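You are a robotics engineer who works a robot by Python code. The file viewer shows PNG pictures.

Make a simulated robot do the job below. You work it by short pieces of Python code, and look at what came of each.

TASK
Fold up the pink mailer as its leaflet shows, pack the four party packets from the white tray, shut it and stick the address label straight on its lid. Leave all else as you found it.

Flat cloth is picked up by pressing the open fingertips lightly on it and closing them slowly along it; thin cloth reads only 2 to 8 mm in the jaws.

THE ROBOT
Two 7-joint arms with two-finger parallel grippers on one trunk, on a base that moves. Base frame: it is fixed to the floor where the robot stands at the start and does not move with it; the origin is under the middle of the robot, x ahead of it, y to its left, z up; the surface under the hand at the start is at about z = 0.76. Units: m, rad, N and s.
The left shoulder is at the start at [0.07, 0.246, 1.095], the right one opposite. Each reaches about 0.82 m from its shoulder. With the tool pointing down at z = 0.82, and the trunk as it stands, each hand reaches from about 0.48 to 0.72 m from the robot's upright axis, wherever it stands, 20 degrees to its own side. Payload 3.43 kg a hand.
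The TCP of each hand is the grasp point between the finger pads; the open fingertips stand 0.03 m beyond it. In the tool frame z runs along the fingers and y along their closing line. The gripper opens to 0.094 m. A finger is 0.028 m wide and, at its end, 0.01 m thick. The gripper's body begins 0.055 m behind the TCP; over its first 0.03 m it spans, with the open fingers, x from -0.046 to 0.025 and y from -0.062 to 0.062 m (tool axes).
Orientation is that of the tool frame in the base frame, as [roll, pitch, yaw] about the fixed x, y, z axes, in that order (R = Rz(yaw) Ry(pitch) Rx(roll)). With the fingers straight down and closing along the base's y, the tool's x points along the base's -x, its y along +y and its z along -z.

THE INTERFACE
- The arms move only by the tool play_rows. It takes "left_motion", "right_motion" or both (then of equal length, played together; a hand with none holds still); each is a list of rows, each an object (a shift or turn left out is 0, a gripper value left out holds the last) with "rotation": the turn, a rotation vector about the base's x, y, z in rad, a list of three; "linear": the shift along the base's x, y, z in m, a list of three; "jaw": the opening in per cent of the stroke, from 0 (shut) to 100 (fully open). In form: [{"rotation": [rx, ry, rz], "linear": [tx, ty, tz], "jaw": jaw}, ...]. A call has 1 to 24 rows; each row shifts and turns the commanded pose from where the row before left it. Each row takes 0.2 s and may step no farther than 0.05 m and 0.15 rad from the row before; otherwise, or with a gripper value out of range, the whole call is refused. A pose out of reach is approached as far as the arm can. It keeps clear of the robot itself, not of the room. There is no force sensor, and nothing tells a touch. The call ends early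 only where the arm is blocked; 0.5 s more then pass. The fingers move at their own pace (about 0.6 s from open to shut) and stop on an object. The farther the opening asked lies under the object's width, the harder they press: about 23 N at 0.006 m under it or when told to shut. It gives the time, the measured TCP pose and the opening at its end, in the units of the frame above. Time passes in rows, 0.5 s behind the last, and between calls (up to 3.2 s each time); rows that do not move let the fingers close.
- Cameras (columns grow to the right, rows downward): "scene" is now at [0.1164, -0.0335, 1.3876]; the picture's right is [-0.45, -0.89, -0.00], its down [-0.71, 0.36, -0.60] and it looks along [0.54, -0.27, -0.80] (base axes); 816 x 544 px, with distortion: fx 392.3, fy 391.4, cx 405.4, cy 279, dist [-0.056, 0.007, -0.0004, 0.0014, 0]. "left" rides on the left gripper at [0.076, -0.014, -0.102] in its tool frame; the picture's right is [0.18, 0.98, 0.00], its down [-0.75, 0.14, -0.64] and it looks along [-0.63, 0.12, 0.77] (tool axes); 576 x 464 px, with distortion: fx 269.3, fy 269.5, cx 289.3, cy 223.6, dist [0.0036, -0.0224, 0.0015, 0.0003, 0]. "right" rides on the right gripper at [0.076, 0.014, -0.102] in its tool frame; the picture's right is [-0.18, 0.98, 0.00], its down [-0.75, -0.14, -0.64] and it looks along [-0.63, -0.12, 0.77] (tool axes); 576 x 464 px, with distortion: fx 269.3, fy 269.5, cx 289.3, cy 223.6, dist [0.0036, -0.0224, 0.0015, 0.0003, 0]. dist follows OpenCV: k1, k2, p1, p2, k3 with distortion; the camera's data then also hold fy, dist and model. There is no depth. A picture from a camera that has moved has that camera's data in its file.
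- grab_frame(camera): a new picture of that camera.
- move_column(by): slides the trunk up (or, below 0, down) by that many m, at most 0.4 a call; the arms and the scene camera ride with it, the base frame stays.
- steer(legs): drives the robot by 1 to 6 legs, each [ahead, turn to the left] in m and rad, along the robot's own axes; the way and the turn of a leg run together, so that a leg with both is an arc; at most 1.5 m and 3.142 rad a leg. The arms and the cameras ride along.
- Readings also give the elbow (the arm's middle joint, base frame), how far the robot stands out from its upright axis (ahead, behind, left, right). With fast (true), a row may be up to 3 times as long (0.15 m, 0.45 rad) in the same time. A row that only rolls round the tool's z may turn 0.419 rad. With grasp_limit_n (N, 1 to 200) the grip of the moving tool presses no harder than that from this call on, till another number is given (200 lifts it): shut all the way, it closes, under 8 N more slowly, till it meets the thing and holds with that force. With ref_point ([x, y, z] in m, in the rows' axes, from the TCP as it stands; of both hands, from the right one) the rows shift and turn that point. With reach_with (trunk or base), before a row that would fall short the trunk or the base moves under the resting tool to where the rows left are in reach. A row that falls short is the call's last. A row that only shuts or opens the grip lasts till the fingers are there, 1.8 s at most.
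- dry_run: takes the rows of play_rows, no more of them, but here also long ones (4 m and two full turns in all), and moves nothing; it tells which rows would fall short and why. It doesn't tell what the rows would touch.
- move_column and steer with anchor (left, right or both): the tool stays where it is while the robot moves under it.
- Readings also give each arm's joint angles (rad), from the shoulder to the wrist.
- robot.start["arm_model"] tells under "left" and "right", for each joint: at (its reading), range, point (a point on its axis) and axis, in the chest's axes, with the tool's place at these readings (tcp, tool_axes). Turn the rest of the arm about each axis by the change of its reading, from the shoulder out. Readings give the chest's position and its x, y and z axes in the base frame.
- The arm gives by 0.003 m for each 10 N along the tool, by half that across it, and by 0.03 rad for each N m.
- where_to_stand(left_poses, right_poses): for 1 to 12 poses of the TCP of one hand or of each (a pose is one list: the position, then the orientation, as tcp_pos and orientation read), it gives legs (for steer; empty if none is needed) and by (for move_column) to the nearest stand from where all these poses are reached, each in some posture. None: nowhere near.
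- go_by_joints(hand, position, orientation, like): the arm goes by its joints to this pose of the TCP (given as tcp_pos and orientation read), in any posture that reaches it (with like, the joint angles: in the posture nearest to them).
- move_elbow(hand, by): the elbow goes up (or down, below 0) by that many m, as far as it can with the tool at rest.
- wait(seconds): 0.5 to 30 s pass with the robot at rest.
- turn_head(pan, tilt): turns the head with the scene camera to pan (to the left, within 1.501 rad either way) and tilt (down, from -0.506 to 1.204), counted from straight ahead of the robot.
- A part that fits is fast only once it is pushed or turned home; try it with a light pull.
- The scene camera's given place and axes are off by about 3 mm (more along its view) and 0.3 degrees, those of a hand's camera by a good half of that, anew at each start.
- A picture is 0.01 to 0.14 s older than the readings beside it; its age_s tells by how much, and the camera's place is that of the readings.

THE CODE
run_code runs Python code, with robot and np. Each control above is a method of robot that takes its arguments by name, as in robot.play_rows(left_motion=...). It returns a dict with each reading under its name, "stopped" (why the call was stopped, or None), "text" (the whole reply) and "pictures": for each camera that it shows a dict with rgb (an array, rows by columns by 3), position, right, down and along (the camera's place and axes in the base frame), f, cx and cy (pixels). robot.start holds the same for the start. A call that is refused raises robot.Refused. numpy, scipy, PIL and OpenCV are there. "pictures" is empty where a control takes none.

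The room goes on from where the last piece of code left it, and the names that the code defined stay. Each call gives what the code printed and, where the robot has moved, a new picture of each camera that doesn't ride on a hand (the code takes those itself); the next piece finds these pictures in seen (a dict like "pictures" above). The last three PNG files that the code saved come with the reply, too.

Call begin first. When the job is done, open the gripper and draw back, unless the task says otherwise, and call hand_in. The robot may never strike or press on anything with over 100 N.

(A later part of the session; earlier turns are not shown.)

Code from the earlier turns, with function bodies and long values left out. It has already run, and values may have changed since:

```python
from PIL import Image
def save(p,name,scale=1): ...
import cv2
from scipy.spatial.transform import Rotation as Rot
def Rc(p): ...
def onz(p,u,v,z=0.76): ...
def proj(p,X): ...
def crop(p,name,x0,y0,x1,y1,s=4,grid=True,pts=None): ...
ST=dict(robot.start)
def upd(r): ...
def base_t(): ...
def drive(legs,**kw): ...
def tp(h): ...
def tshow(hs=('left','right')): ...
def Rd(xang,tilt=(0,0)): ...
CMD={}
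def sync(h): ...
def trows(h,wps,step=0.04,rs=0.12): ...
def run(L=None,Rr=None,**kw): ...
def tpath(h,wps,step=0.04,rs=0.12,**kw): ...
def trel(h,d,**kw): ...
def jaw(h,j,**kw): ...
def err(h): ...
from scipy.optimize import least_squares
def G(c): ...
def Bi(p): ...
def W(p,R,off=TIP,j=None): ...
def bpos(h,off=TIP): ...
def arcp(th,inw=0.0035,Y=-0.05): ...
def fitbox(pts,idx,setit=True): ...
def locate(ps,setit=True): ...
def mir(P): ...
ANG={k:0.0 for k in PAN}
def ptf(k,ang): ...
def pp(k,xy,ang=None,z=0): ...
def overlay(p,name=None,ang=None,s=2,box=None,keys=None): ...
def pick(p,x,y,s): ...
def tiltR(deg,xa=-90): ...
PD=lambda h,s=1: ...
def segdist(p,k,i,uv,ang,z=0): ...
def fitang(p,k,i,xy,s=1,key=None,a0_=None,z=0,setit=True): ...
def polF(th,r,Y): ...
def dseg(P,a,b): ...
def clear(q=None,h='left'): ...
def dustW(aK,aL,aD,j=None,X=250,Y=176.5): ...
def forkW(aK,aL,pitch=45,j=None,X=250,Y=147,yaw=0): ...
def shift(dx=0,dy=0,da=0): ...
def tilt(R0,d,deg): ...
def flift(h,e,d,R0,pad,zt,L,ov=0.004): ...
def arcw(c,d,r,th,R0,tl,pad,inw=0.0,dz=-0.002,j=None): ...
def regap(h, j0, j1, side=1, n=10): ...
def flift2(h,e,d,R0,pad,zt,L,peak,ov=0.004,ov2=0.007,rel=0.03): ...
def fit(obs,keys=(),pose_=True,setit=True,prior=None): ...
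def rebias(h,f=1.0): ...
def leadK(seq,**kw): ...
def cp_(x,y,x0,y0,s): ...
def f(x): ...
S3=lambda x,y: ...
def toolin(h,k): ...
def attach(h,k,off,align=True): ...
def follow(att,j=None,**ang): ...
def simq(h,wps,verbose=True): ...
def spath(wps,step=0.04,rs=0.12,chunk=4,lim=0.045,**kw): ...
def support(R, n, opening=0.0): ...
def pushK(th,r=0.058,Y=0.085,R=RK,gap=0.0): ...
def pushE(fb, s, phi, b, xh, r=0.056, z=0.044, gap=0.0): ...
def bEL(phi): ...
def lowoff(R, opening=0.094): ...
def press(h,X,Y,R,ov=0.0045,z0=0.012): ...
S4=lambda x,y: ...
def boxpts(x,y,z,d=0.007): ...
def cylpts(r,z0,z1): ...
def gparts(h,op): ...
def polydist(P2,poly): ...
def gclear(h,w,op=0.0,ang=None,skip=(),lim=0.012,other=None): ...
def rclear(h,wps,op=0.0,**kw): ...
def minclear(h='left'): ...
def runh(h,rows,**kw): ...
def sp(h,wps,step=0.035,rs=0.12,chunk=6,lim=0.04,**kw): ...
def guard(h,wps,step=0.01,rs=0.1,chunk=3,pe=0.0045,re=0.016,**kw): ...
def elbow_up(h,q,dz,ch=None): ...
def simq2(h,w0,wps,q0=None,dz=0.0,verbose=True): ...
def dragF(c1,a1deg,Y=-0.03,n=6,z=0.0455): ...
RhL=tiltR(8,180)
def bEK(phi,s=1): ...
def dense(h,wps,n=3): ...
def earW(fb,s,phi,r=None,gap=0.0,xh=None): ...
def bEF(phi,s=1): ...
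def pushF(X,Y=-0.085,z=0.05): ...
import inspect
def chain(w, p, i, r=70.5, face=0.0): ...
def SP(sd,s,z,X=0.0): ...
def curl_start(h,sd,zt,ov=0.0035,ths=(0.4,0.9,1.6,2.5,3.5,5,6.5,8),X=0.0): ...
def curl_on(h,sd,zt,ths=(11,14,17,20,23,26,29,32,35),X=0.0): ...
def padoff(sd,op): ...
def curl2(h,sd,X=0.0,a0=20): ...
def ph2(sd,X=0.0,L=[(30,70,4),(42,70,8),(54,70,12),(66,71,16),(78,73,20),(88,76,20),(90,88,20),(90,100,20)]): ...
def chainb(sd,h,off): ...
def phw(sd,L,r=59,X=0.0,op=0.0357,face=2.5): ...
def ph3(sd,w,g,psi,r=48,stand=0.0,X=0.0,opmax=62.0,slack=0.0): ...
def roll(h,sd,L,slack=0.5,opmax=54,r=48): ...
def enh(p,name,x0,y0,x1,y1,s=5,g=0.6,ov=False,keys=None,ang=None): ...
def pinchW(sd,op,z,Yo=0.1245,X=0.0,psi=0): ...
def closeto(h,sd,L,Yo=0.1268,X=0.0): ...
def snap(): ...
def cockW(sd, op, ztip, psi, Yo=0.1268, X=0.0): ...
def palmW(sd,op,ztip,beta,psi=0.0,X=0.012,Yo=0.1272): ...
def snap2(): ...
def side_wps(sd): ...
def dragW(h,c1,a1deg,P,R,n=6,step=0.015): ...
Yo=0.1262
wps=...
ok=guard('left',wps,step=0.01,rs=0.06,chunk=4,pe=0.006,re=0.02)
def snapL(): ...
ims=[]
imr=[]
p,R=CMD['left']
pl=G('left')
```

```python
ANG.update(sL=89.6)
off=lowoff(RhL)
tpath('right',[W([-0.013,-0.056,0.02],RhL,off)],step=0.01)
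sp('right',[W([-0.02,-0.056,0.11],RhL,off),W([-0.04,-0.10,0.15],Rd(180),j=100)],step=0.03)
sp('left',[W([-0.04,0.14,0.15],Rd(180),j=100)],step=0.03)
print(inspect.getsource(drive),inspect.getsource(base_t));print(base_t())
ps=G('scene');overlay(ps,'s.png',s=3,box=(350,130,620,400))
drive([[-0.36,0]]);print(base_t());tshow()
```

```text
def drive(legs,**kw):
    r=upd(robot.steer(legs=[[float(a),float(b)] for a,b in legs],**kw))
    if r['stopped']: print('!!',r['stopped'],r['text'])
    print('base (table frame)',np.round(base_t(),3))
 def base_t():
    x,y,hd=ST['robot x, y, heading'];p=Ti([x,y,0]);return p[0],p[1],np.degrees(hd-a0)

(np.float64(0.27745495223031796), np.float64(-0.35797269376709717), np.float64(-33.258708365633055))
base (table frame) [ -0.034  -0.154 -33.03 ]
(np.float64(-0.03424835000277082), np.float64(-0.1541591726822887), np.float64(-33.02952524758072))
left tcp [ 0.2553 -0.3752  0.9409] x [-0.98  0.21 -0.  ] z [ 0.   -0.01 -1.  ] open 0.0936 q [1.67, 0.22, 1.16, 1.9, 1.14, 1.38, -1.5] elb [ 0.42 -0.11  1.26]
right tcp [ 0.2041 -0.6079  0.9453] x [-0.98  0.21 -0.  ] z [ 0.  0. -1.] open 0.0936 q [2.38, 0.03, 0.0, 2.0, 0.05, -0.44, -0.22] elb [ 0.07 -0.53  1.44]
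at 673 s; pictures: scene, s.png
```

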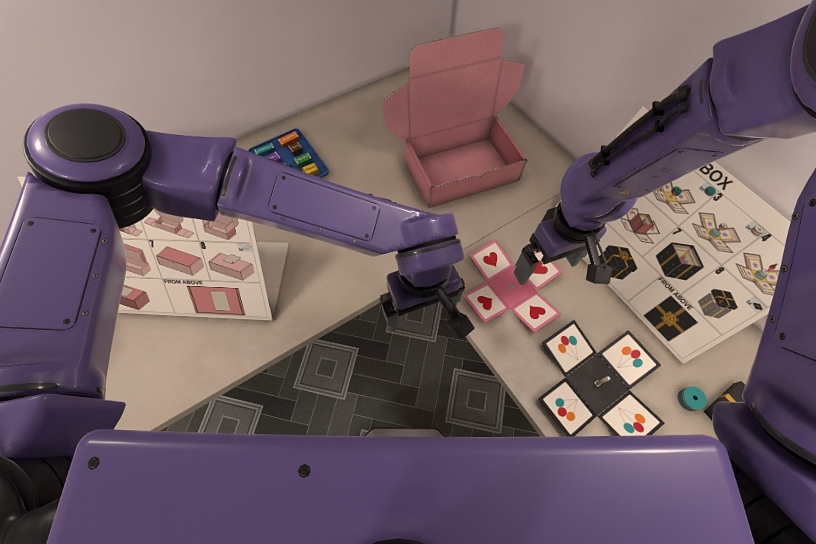

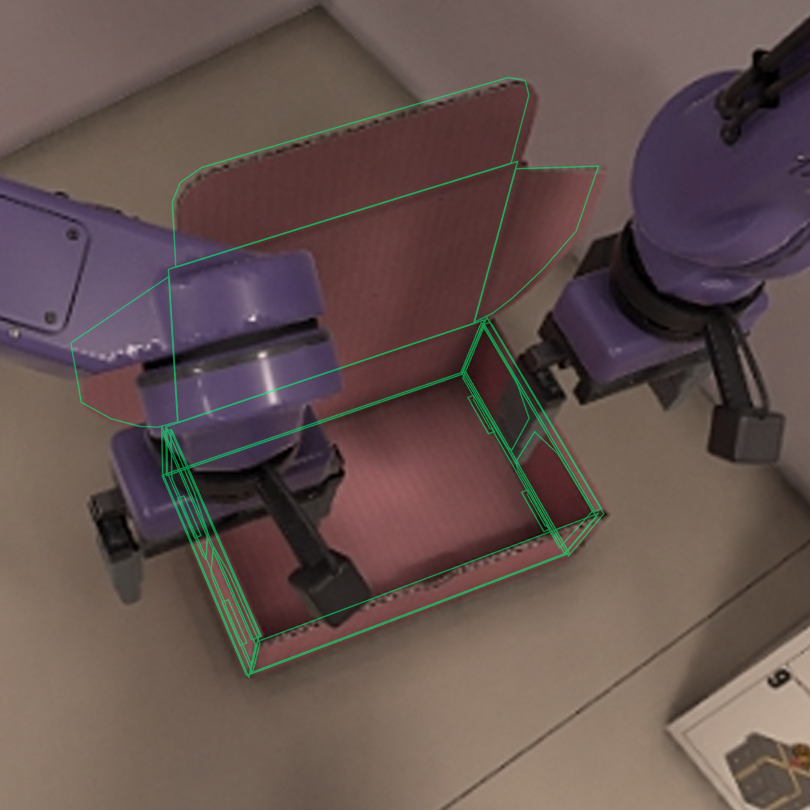

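```python
def drv(legs,**kw):
    drive(legs,**kw);sync('left');sync('right')
def RWp(x,y,z,yaw=0,j=None,pitch=0):
    u,v,hd=base_t();a=np.radians(hd);R=Rot.from_euler('z',a)
    return (np.array([u,v,0])+R.apply([x,y,z]),R*Rot.from_euler('y',-pitch,degrees=True)*Rd(180+yaw),j)
sync('left');sync('right')
def both(wl,wr,step=0.035,rs=0.12,**kw):
    L=trows('left',wl,step,rs) if wl else None;Rr=trows('right',wr,step,rs) if wr else None;run(L,Rr,**kw)
simq('left',[RWp(0.38,0.2,0.96)]);simq('right',[RWp(0.40,-0.2,0.96)])
both([RWp(0.38,0.2,0.96)],[RWp(0.40,-0.2,0.96)])
drv([[0,np.radians(45)]])
upd(robot.turn_head(pan=-0.15,tilt=0.75))
ps=G('scene');crop(ps,'s.png',230,100,630,420,s=3,grid=False);tshow()
```

```text
[ 0.393 -0.194  0.96 ] [ 1.98  0.96  0.82  2.26  1.13  1.32 -2.28] e 0.0 clr 0.104 wrist [0.39, -0.19, 1.15] elb [0.43, 0.1, 1.3]
[ 0.192 -0.54   0.96 ] [ 2.51 -0.14  0.09  2.18  0.26 -0.37  0.08] e 0.0 clr 0.286 wrist [0.19, -0.54, 1.15] elb [0.08, -0.47, 1.46]
base (table frame) [-0.031 -0.157 11.661]
left tcp [0.2955 0.1119 0.9587] x [-0.98 -0.2  -0.  ] z [ 0.  0. -1.] open 0.0936 q [1.98, 0.94, 0.82, 2.26, 1.12, 1.31, -2.26] elb [0.12 0.36 1.3 ]
right tcp [ 0.3981 -0.2708  0.961 ] x [-0.98 -0.21  0.  ] z [-0. -0. -1.] open 0.0936 q [2.51, -0.14, 0.09, 2.17, 0.26, -0.38, 0.09] elb [ 0.27 -0.3   1.46]
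at 679 s; pictures: scene, s.png
```

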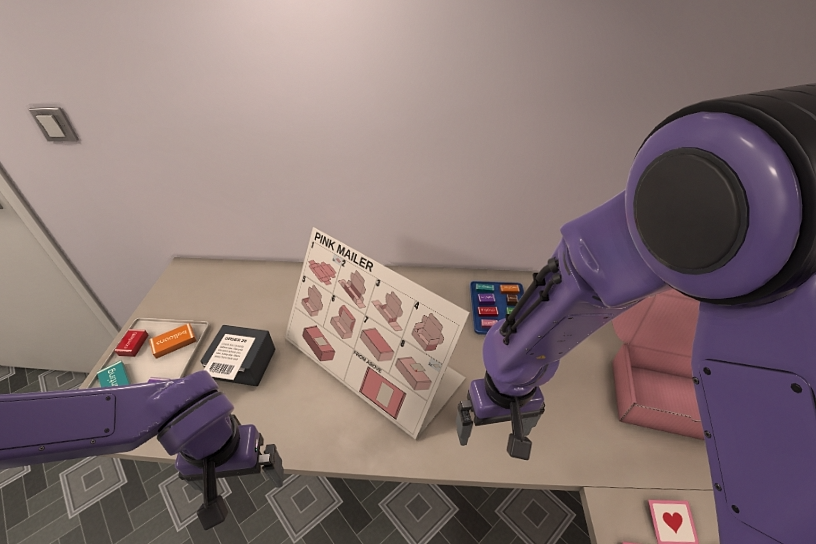

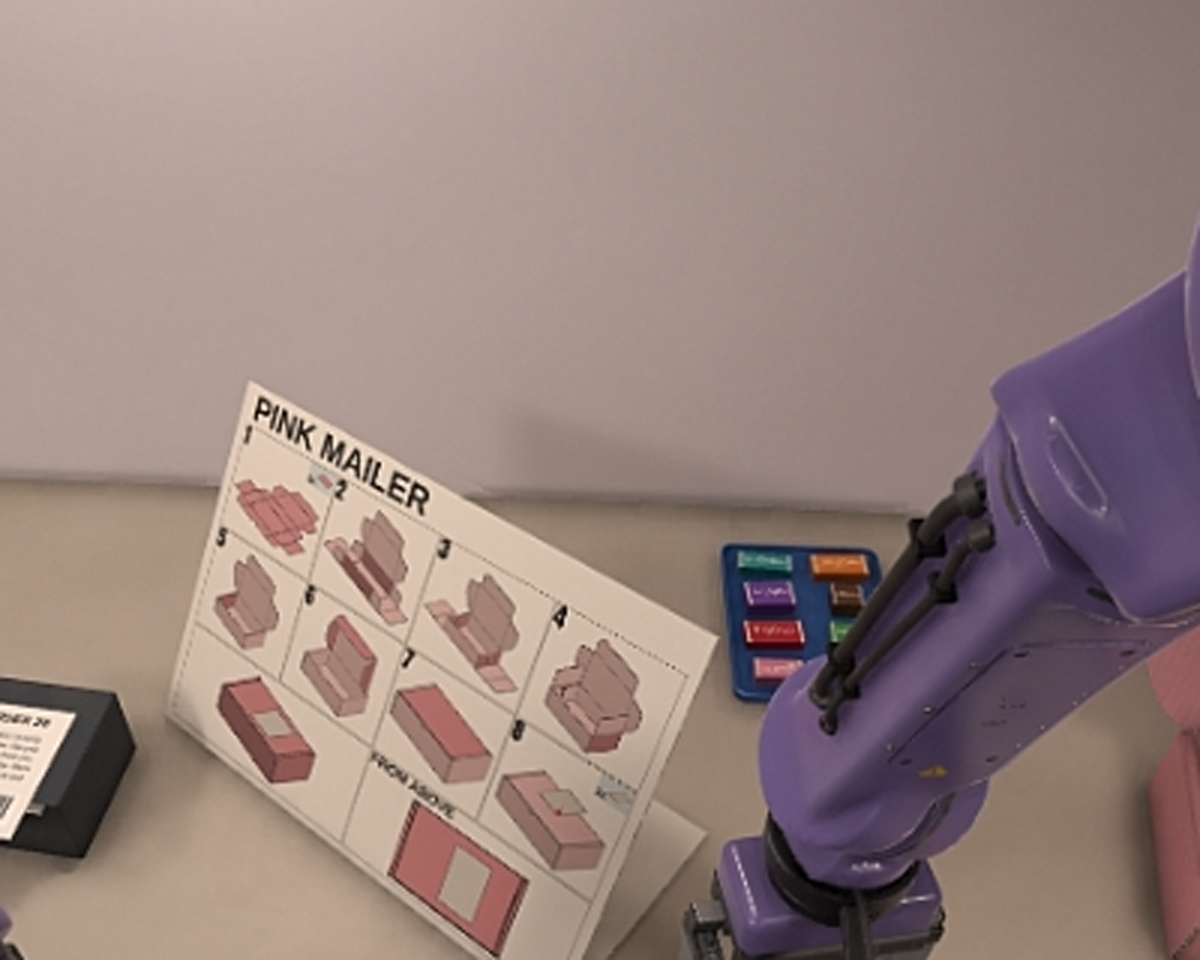

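```python
drv([[0,np.radians(62)]])
upd(robot.turn_head(pan=0.0,tilt=0.7))
```

```text
base (table frame) [-0.03  -0.156 71.421]
at 683 s; pictures: scene
```

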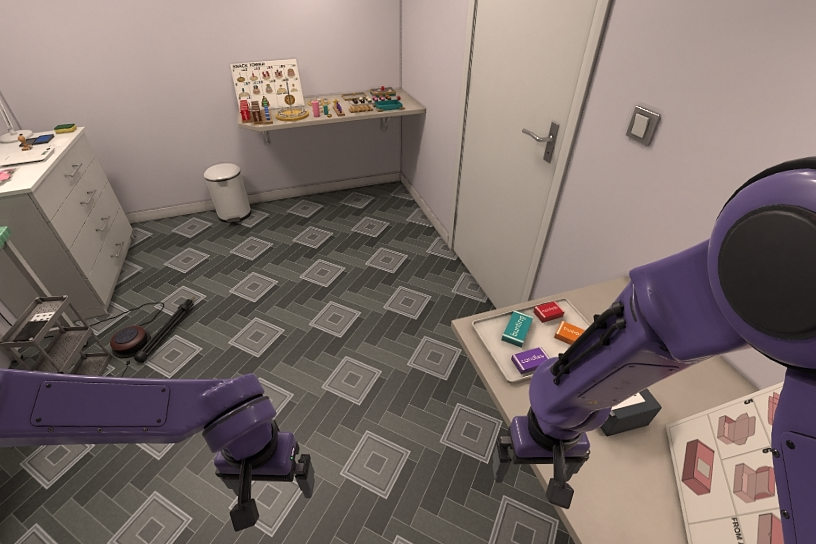

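```python
drv([[0.68,0],[0,np.radians(-71.4)]])
upd(robot.turn_head(pan=0.0,tilt=1.0));tshow()
ps=G('scene');pl=G('left');pr=G('right');save(pl,'l.png',2);save(pr,'r.png',2)
```

```text
base (table frame) [ 0.188  0.494 -1.058]
left tcp [0.5657 0.6829 0.9575] x [-1.    0.02 -0.  ] z [ 0. -0. -1.] open 0.0936 q [1.98, 0.94, 0.82, 2.26, 1.13, 1.31, -2.26] elb [0.45 0.96 1.3 ]
right tcp [0.5829 0.2879 0.9604] x [-1.    0.01  0.  ] z [-0. -0. -1.] open 0.0936 q [2.51, -0.14, 0.09, 2.18, 0.26, -0.38, 0.09] elb [0.45 0.28 1.46]
at 691 s; pictures: scene, l.png, r.png
```

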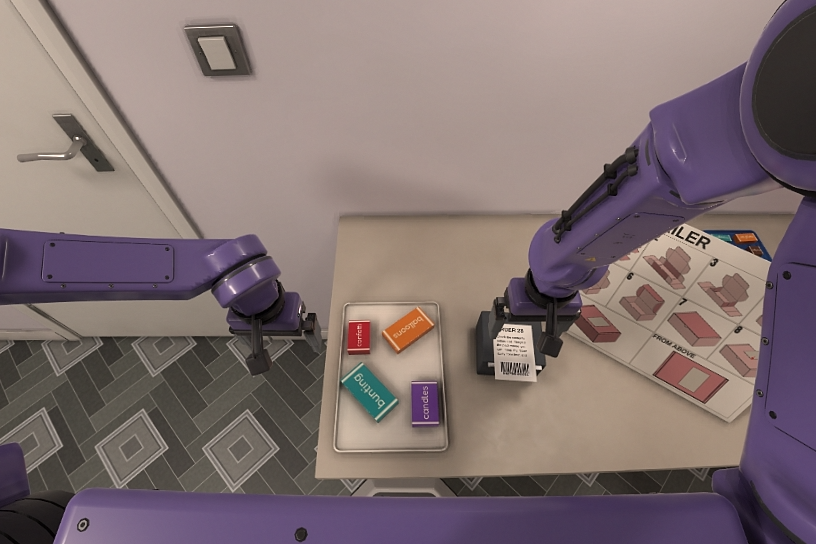

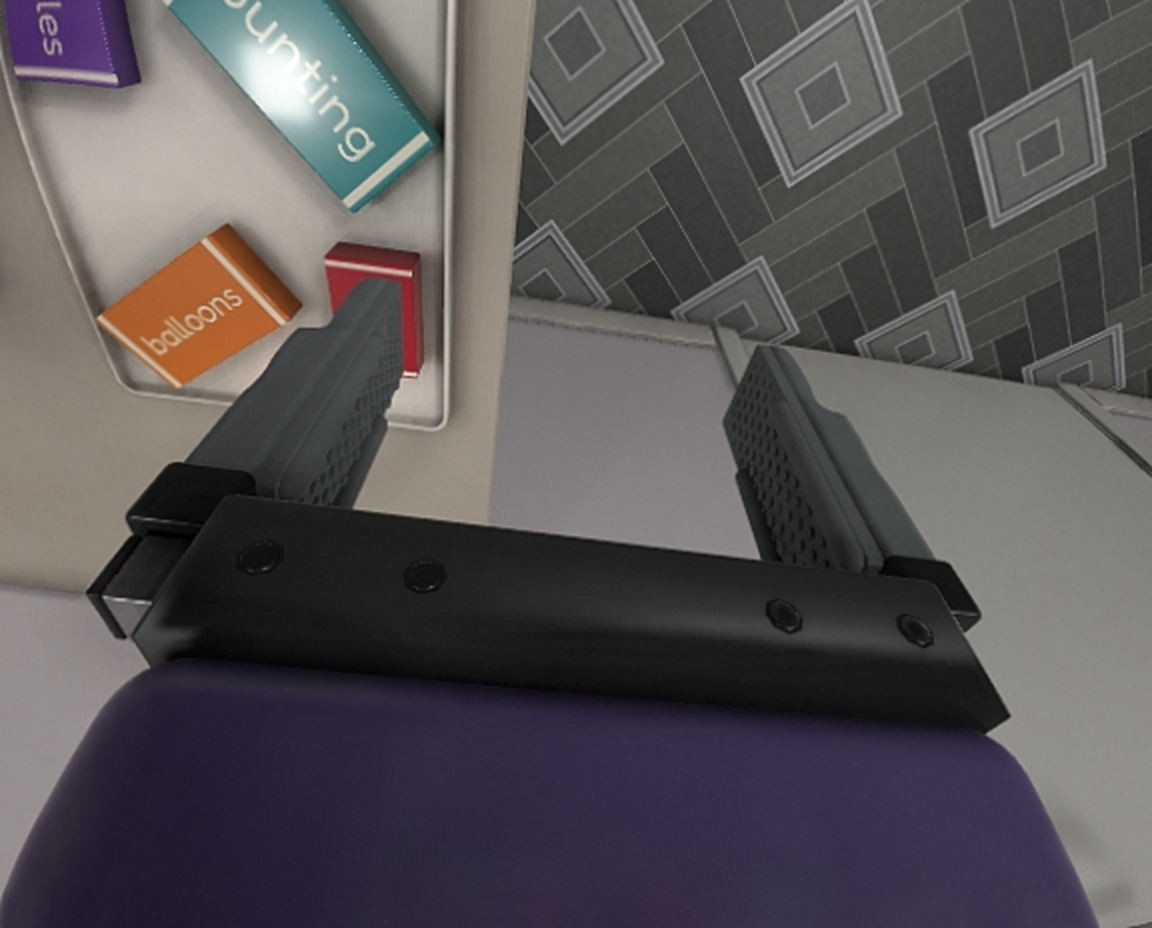

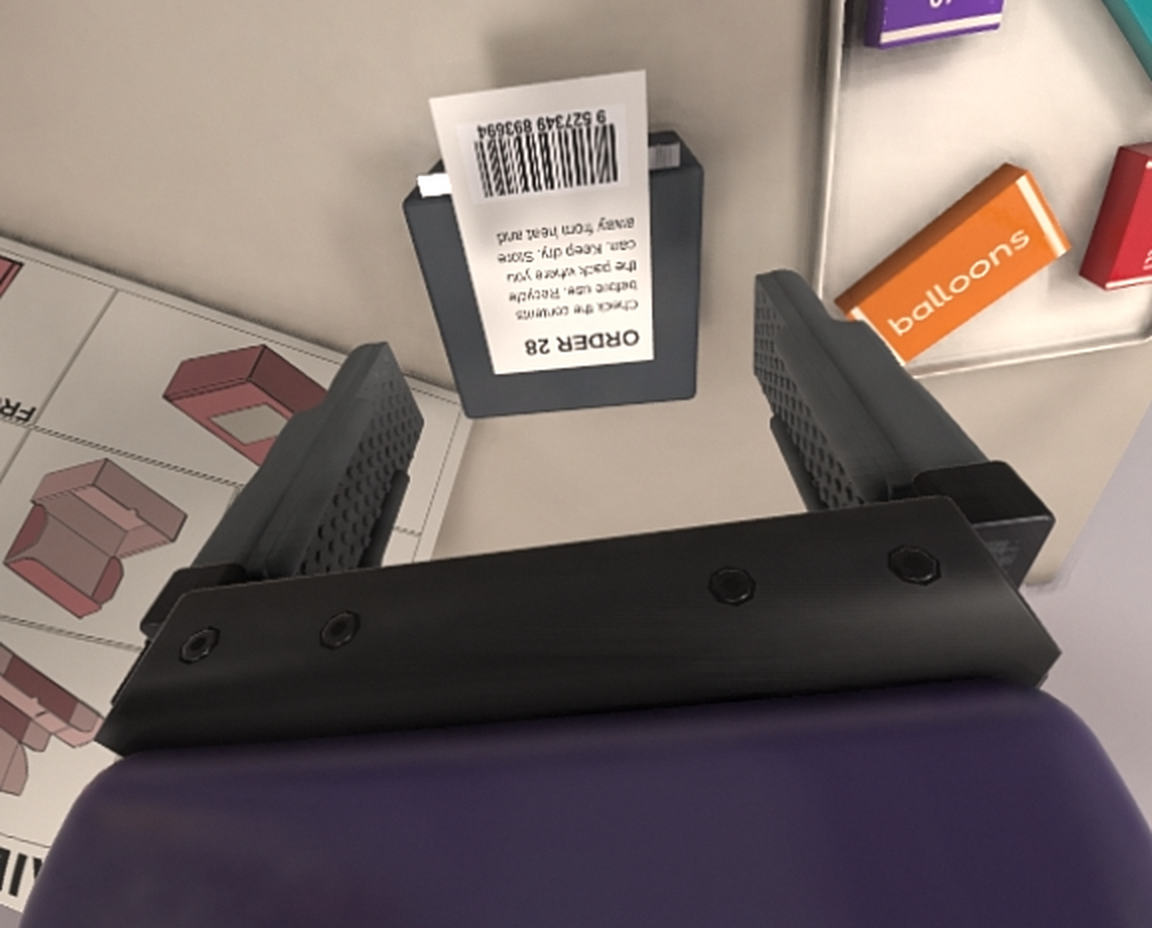

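```python
Rt0=Rd(180)
crop(ps,'s.png',320,285,560,465,s=5,grid=False);psT=ps;prL=pr
sp('left',[(np.array([0.53,0.55,0.95]),Rt0,None)]);plA=G('left');save(plA,'a.png',2)
sp('left',[(np.array([0.66,0.56,0.93]),Rt0,None)]);plB=G('left');save(plB,'b.png',2)
```

```text
at 694 s; pictures: scene, s.png, a.png, b.png
```

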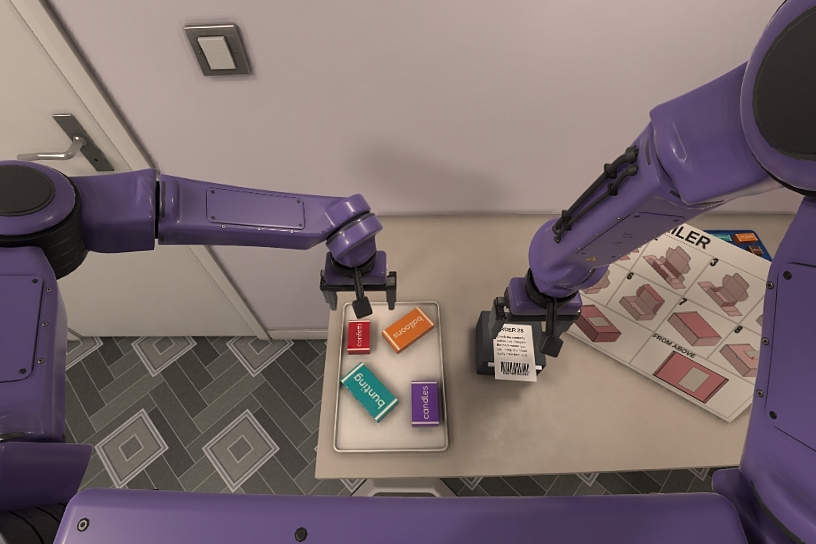

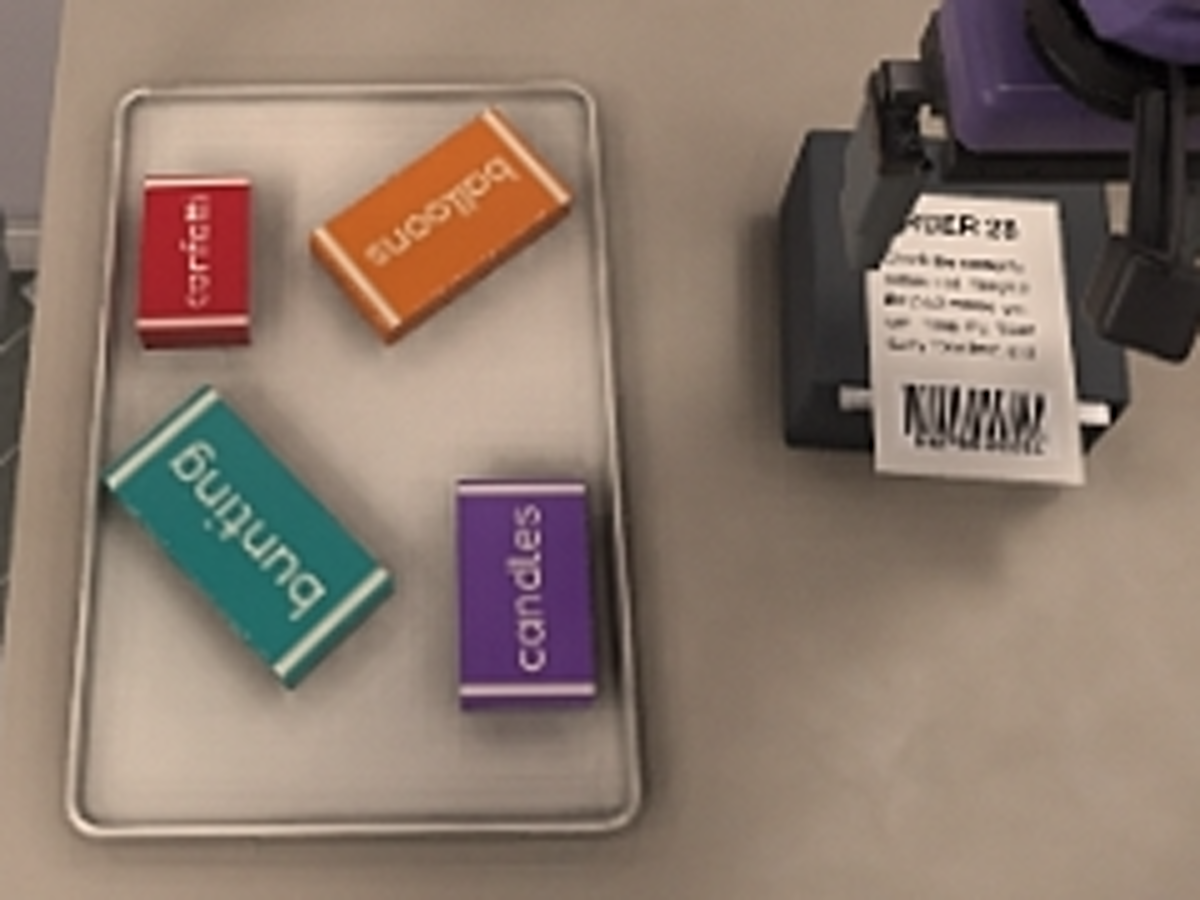

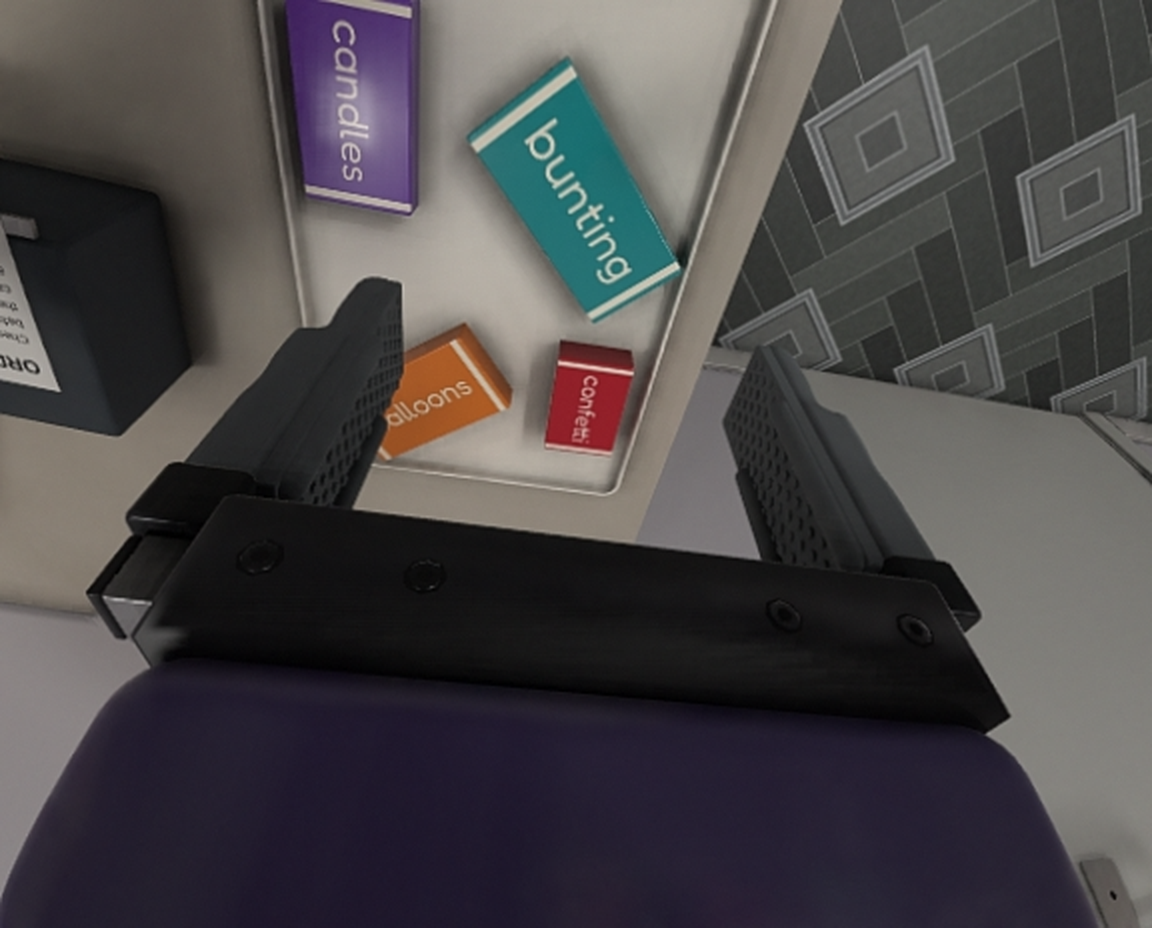

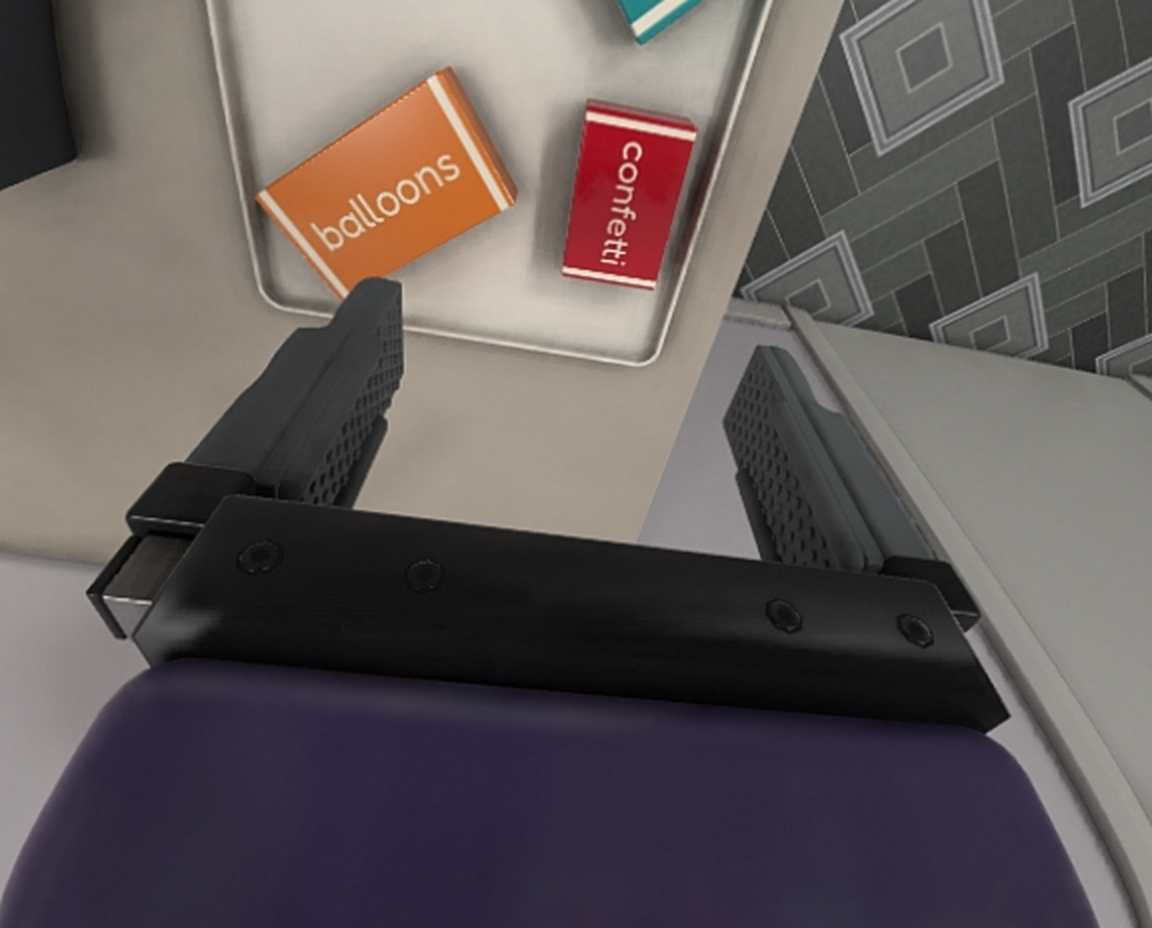

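```python
def sc(pts,x0,y0,s): return [(x0+(x+.5)/s-.5,y0+(y+.5)/s-.5) for x,y in pts]
def rectc(x):
    c,s=np.cos(x[2]),np.sin(x[2]);return np.array([[x[0]+c*a*x[3]/2-s*b*x[4]/2,x[1]+s*a*x[3]/2+c*b*x[4]/2,x[5]] for a,b in((1,1),(1,-1),(-1,-1),(-1,1))])
def fitrect(views,x0,fix=None):
    x0=np.array(x0,float)
    def f(x):
        C=rectc(x);r=[]
        for p,pts,wt in views:
            U=proj(p,C)
            for q in pts:
                k=np.argmin(np.linalg.norm(U-q,axis=1));r+=list(wt*(U[k]-q)*np.linalg.norm(C[k]-p['position'])/p['f']*1000)
        if fix: r+=[3000*(x[i]-v) for i,v in fix.items()]
        return np.array(r)
    s=least_squares(f,x0,x_scale=[.01,.01,.1,.01,.01,.01]);x=s.x
    print('c',x[:2].round(4),'ang',round(np.degrees(x[2]),1),'LW',x[3:5].round(4),'z',round(x[5],4),'rms',np.sqrt((s.fun**2).mean()).round(2));return x
PK={}
PK['confetti']=fitrect([(psT,sc([(146,175),(251,176),(249,328),(137,328)],320,285,5),.5),(plA,sc([(558,360),(634,367),(612,455),(545,449)],0,0,2),1),(plB,sc([(587,110),(697,128),(655,290),(562,277)],0,0,2),1)],[0.675,0.595,0,0.065,0.04,0.79])
PK['balloons']=fitrect([(psT,sc([(310,238),(492,108),(572,200),(392,332)],320,285,5),.5),(plA,sc([(455,338),(507,407),(388,460)],0,0,2),1),(plB,sc([(436,73),(511,208),(255,198)],0,0,2),1)],[0.685,0.49,-0.85,0.09,0.055,0.785])
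PK['bunting']=fitrect([(psT,sc([(208,385),(392,576),(288,682),(106,480)],320,285,5),.5),(plA,sc([(569,60),(681,268),(593,322),(468,139)],0,0,2),1),(plB,sc([(640,43)],0,0,2),1)],[0.55,0.57,0.7,0.1,0.055,0.785])
PK['candles']=fitrect([(psT,sc([(457,479),(586,479),(597,697),(459,700)],320,285,5),.5),(plA,sc([(304,196),(413,213)],0,0,2),1),(prL,sc([(880,47),(1001,27)],0,0,2),1)],[0.525,0.46,0,0.08,0.05,0.785])
print('tray',[onz(psT,*q,0.772).round(3) for q in sc([(120,88),(595,88),(640,835),(68,835)],320,285,5)])
LB=fitrect([(psT,sc([(1060,197),(1085,485),(875,471)],320,285,5),.5),(prL,sc([(429,99),(645,70),(653,359),(494,374)],0,0,2),1),(plA,sc([(60,391)],0,0,2),1)],[0.6,0.29,0,0.1,0.07,0.83])
```

```text
c [0.647  0.5814] ang 1.8 LW [0.0692 0.045 ] z 0.7834 rms 0.52
c [0.6639 0.4769] ang -52.2 LW [0.0972 0.0557] z 0.7799 rms 0.75
c [0.5307 0.5563] ang 43.6 LW [0.1077 0.0548] z 0.7787 rms 0.43
c [0.5052 0.4497] ang -0.2 LW [0.0838 0.0505] z 0.7825 rms 0.4
tray [array([0.731, 0.62 , 0.772]), array([0.728, 0.409, 0.772]), array([0.416, 0.411, 0.772]), array([0.419, 0.619, 0.772])]
c [0.5852 0.279 ] ang -5.2 LW [0.1147 0.0767] z 0.8349 rms 0.37
at 694 s; pictures: none, as the robot has not moved
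```

```python
def pkW(n,ztip,j=None,along=0.0,flip=0):
    x=PK[n];a=np.degrees(x[2])+flip;return (np.array([x[0]+along*np.cos(x[2]),x[1]+along*np.sin(x[2]),ztip+0.03]),Rd(180+a),j)
def ovrect(p,name,xs,s=2):
    im=cv2.resize(p['rgb'],None,fx=s,fy=s,interpolation=cv2.INTER_CUBIC)
    for x in xs:
        C=rectc(x)
        if (((C-p['position'])@Rc(p).T)[:,2]>0.02).all(): cv2.polylines(im,[np.round(((proj(p,C)+.5)*s-.5)*8).astype(np.int32)],True,(0,255,120),1,cv2.LINE_AA,3)
    Image.fromarray(im).save(name)
simq('left',[pkW('bunting',0.86),pkW('bunting',0.766)])
sp('left',[pkW('bunting',0.87,j=80),pkW('bunting',0.80)]);pl=G('left');ovrect(pl,'l.png',PK.values());print(err('left'))
```

```text
[0.531 0.556 0.89 ] [ 1.61  0.5   1.01  2.1   0.95  1.29 -1.07] e 0.0 clr 0.376 wrist [0.53, 0.56, 1.08] elb [0.53, 0.85, 1.24]
[0.531 0.556 0.796] [ 1.41  0.41  0.94  1.89  0.83  1.15 -1.02] e 0.0 clr 0.344 wrist [0.53, 0.56, 0.99] elb [0.53, 0.83, 1.18]
(array([-0.0012, -0.002 ,  0.0018]), array([ 0.001, -0.   ,  0.001]))
at 697 s; pictures: scene, l.png
```

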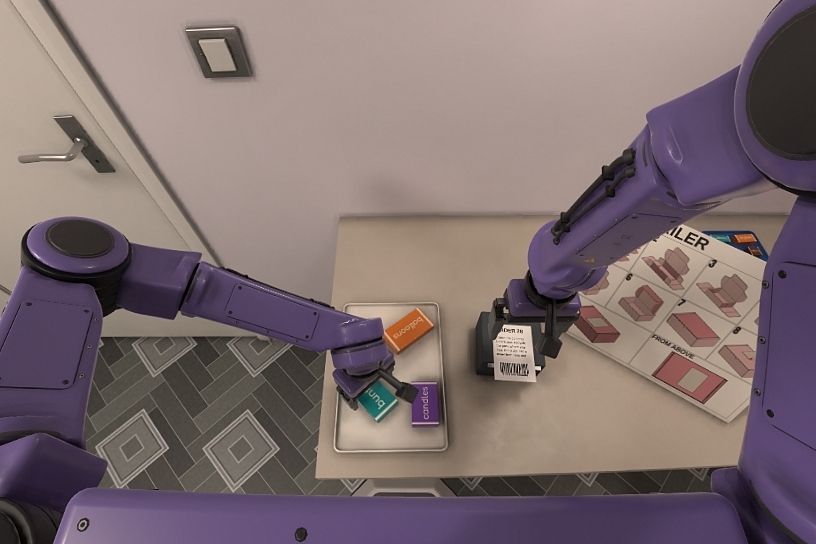

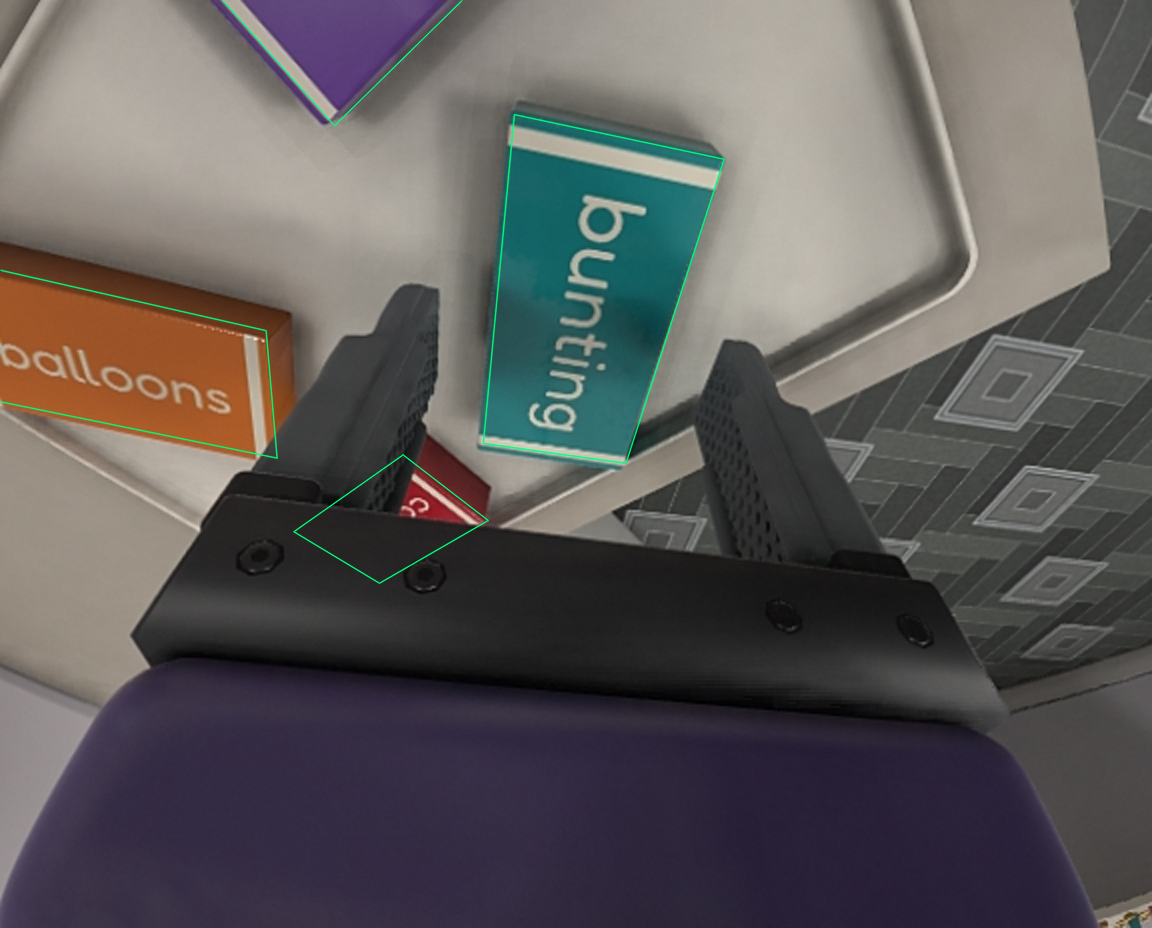

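```python
rebias('left',0.6)
tpath('left',[pkW('bunting',0.775),pkW('bunting',0.7655)],step=0.008);print(err('left'))
jaw('left',0,grasp_limit_n=12);print(ST['left_opening'],err('left'));GZ={'bunting':tp('left')[0][2]-0.03}
tpath('left',[pkW('bunting',0.785)],step=0.007);sp('left',[pkW('bunting',0.90),RWp(0.38,0.2,0.96)],step=0.03);print(ST['left_opening'])
pl=G('left');save(pl,'l.png',1)
simq('right',[pkW('balloons',0.92),pkW('balloons',0.766)])
sp('right',[pkW('balloons',0.92,j=82),pkW('balloons',0.80)]);pr=G('right');ovrect(pr,'r.png',PK.values());print(err('right'))
```

```text
(array([-0.0012,  0.0009,  0.001 ]), array([ 0.001, -0.   ,  0.001]))
0.0541 (array([0.0008, 0.0003, 0.0001]), array([ 0.003, -0.002, -0.003]))
0.0539
[0.664 0.477 0.95 ] [ 2.27 -0.38  0.36  1.59  0.11 -0.73  1.66] e 0.0002 clr 0.289 wrist [0.66, 0.48, 1.14] elb [0.48, 0.36, 1.39]
[0.664 0.477 0.796] [ 1.76 -0.38  0.26  1.28 -0.25 -0.58  1.82] e 0.0002 clr 0.231 wrist [0.66, 0.48, 0.99] elb [0.52, 0.36, 1.27]
(array([ 0.0008, -0.0012, -0.0006]), array([-0.002,  0.004, -0.001]))
at 709 s; pictures: scene, l.png, r.png
```

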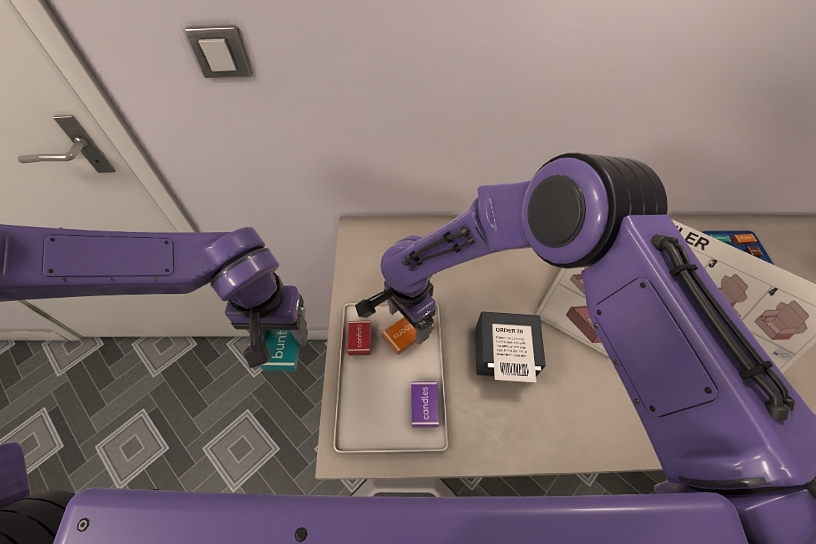

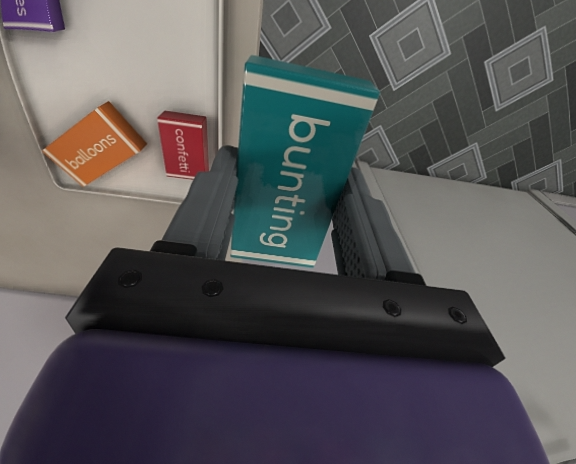

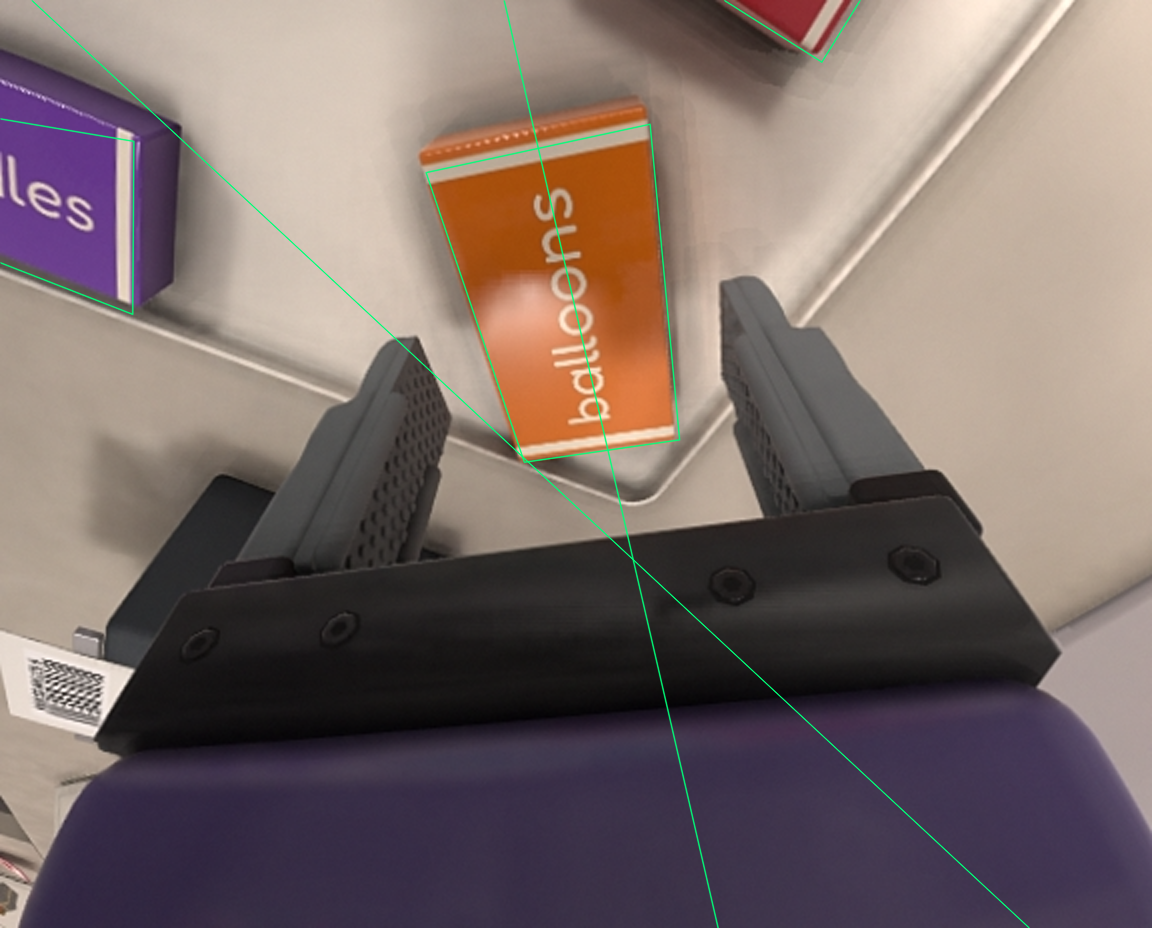

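```python
rebias('right',0.6)
tpath('right',[pkW('balloons',0.775,along=-0.002),pkW('balloons',0.765,along=-0.002)],step=0.008);print(err('right'))
jaw('right',0,grasp_limit_n=12);print(ST['right_opening'],err('right'));GZ['balloons']=tp('right')[0][2]-0.03
tpath('right',[pkW('balloons',0.785,along=-0.002)],step=0.007);sp('right',[pkW('balloons',0.92),RWp(0.40,-0.2,0.96)],step=0.03);print(ST['right_opening'],ST['left_opening'],GZ)
pr=G('right');save(pr,'r.png',1);tshow()
```

```text
(array([-0.0001,  0.0018,  0.0012]), array([-0.001,  0.003, -0.001]))
0.0539 (array([-0.0001,  0.0022,  0.0007]), array([-0.003,  0.005,  0.003]))
0.0541 0.0539 {'bunting': np.float64(0.7655999999999998), 'balloons': np.float64(0.7656999999999998)}
left tcp [0.5753 0.6857 0.9625] x [-1.    0.02 -0.  ] z [ 0.  0. -1.] open 0.0539 q [1.99, 0.94, 0.82, 2.23, 1.15, 1.31, -2.3] elb [0.45 0.96 1.3 ]
right tcp [0.584  0.2877 0.9583] x [-1.    0.01 -0.  ] z [ 0.  0. -1.] open 0.0541 q [2.35, 0.48, 0.37, 2.17, -1.01, -0.74, 1.26] elb [0.46 0.12 1.41]
at 717 s; pictures: scene, r.png
```

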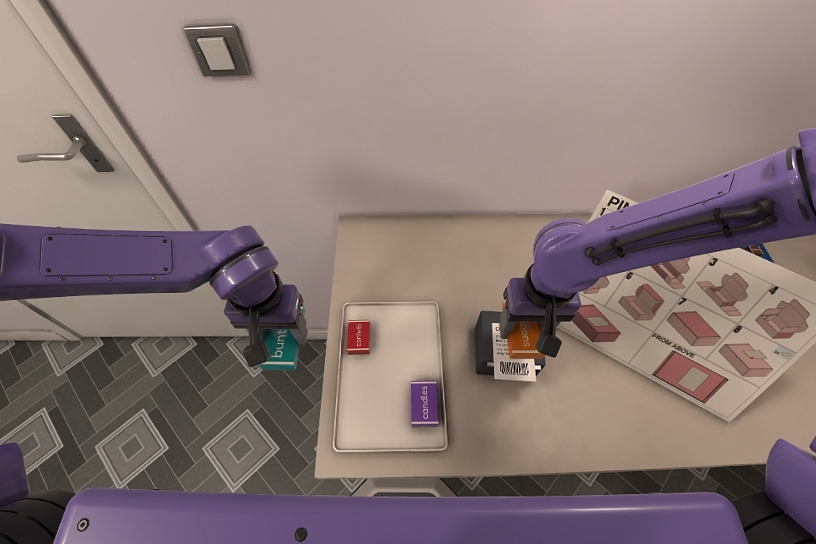

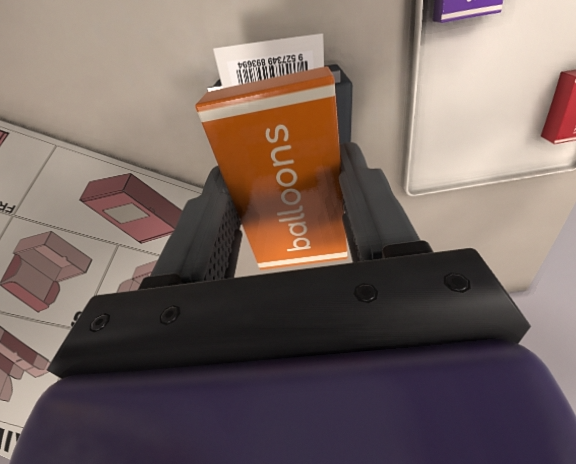

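```python
def wrap(a): return (a+180)%360-180
def turnto(hd):
    e=wrap(hd-base_t()[2])
    if abs(e)>0.8: drv([[0,np.radians(e)]])
def lineto(u,v,back=False):
    u0,v0,_=base_t();a=np.degrees(np.arctan2(v-v0,u-u0));turnto(wrap(a+180) if back else a)
    u0,v0,hd=base_t();dd=(u-u0)*np.cos(np.radians(hd))+(v-v0)*np.sin(np.radians(hd));drv([[dd,0]])
def go_box():
    lineto(-0.03,-0.155,back=True);turnto(-33.3)
    both([RWp(0.36,0.0,0.95)],[RWp(0.40,-0.21,0.96)])
    u0,v0,hd=base_t();print('aim',np.degrees(np.arctan2(-0.352-v0,0.272-u0)))
    lineto(0.272,-0.352)
go_box();upd(robot.turn_head(pan=0.0,tilt=1.1));tshow();print(minclear('left'),minclear('right'))
ps=G('scene');overlay(ps,'s.png',s=3,box=(350,130,620,400));pr=G('right');overlay(pr,'r.png');pl=G('left');overlay(pl,'l.png');None
```

```text
base (table frame) [ 0.188  0.495 70.16 ]
base (table frame) [-0.058 -0.173 68.957]
base (table frame) [ -0.062  -0.168 -32.915]
aim -28.761402636939792
base (table frame) [ -0.061  -0.172 -28.79 ]
base (table frame) [  0.274  -0.355 -28.159]
left tcp [ 0.5863 -0.5197  0.9471] x [-0.88  0.48 -0.  ] z [ 0. -0. -1.] open 0.0539 q [1.74, 0.29, 1.1, 2.0, 1.18, 1.33, -1.85] elb [ 0.73 -0.26  1.28]
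right tcp [ 0.5255 -0.7239  0.9613] x [-0.88  0.48  0.  ] z [-0.  0. -1.] open 0.0541 q [2.38, 0.49, 0.35, 2.18, -1.02, -0.74, 1.25] elb [ 0.34 -0.81  1.41]
0.172 0.2
at 737 s; pictures: scene, s.png, r.png, l.png
```

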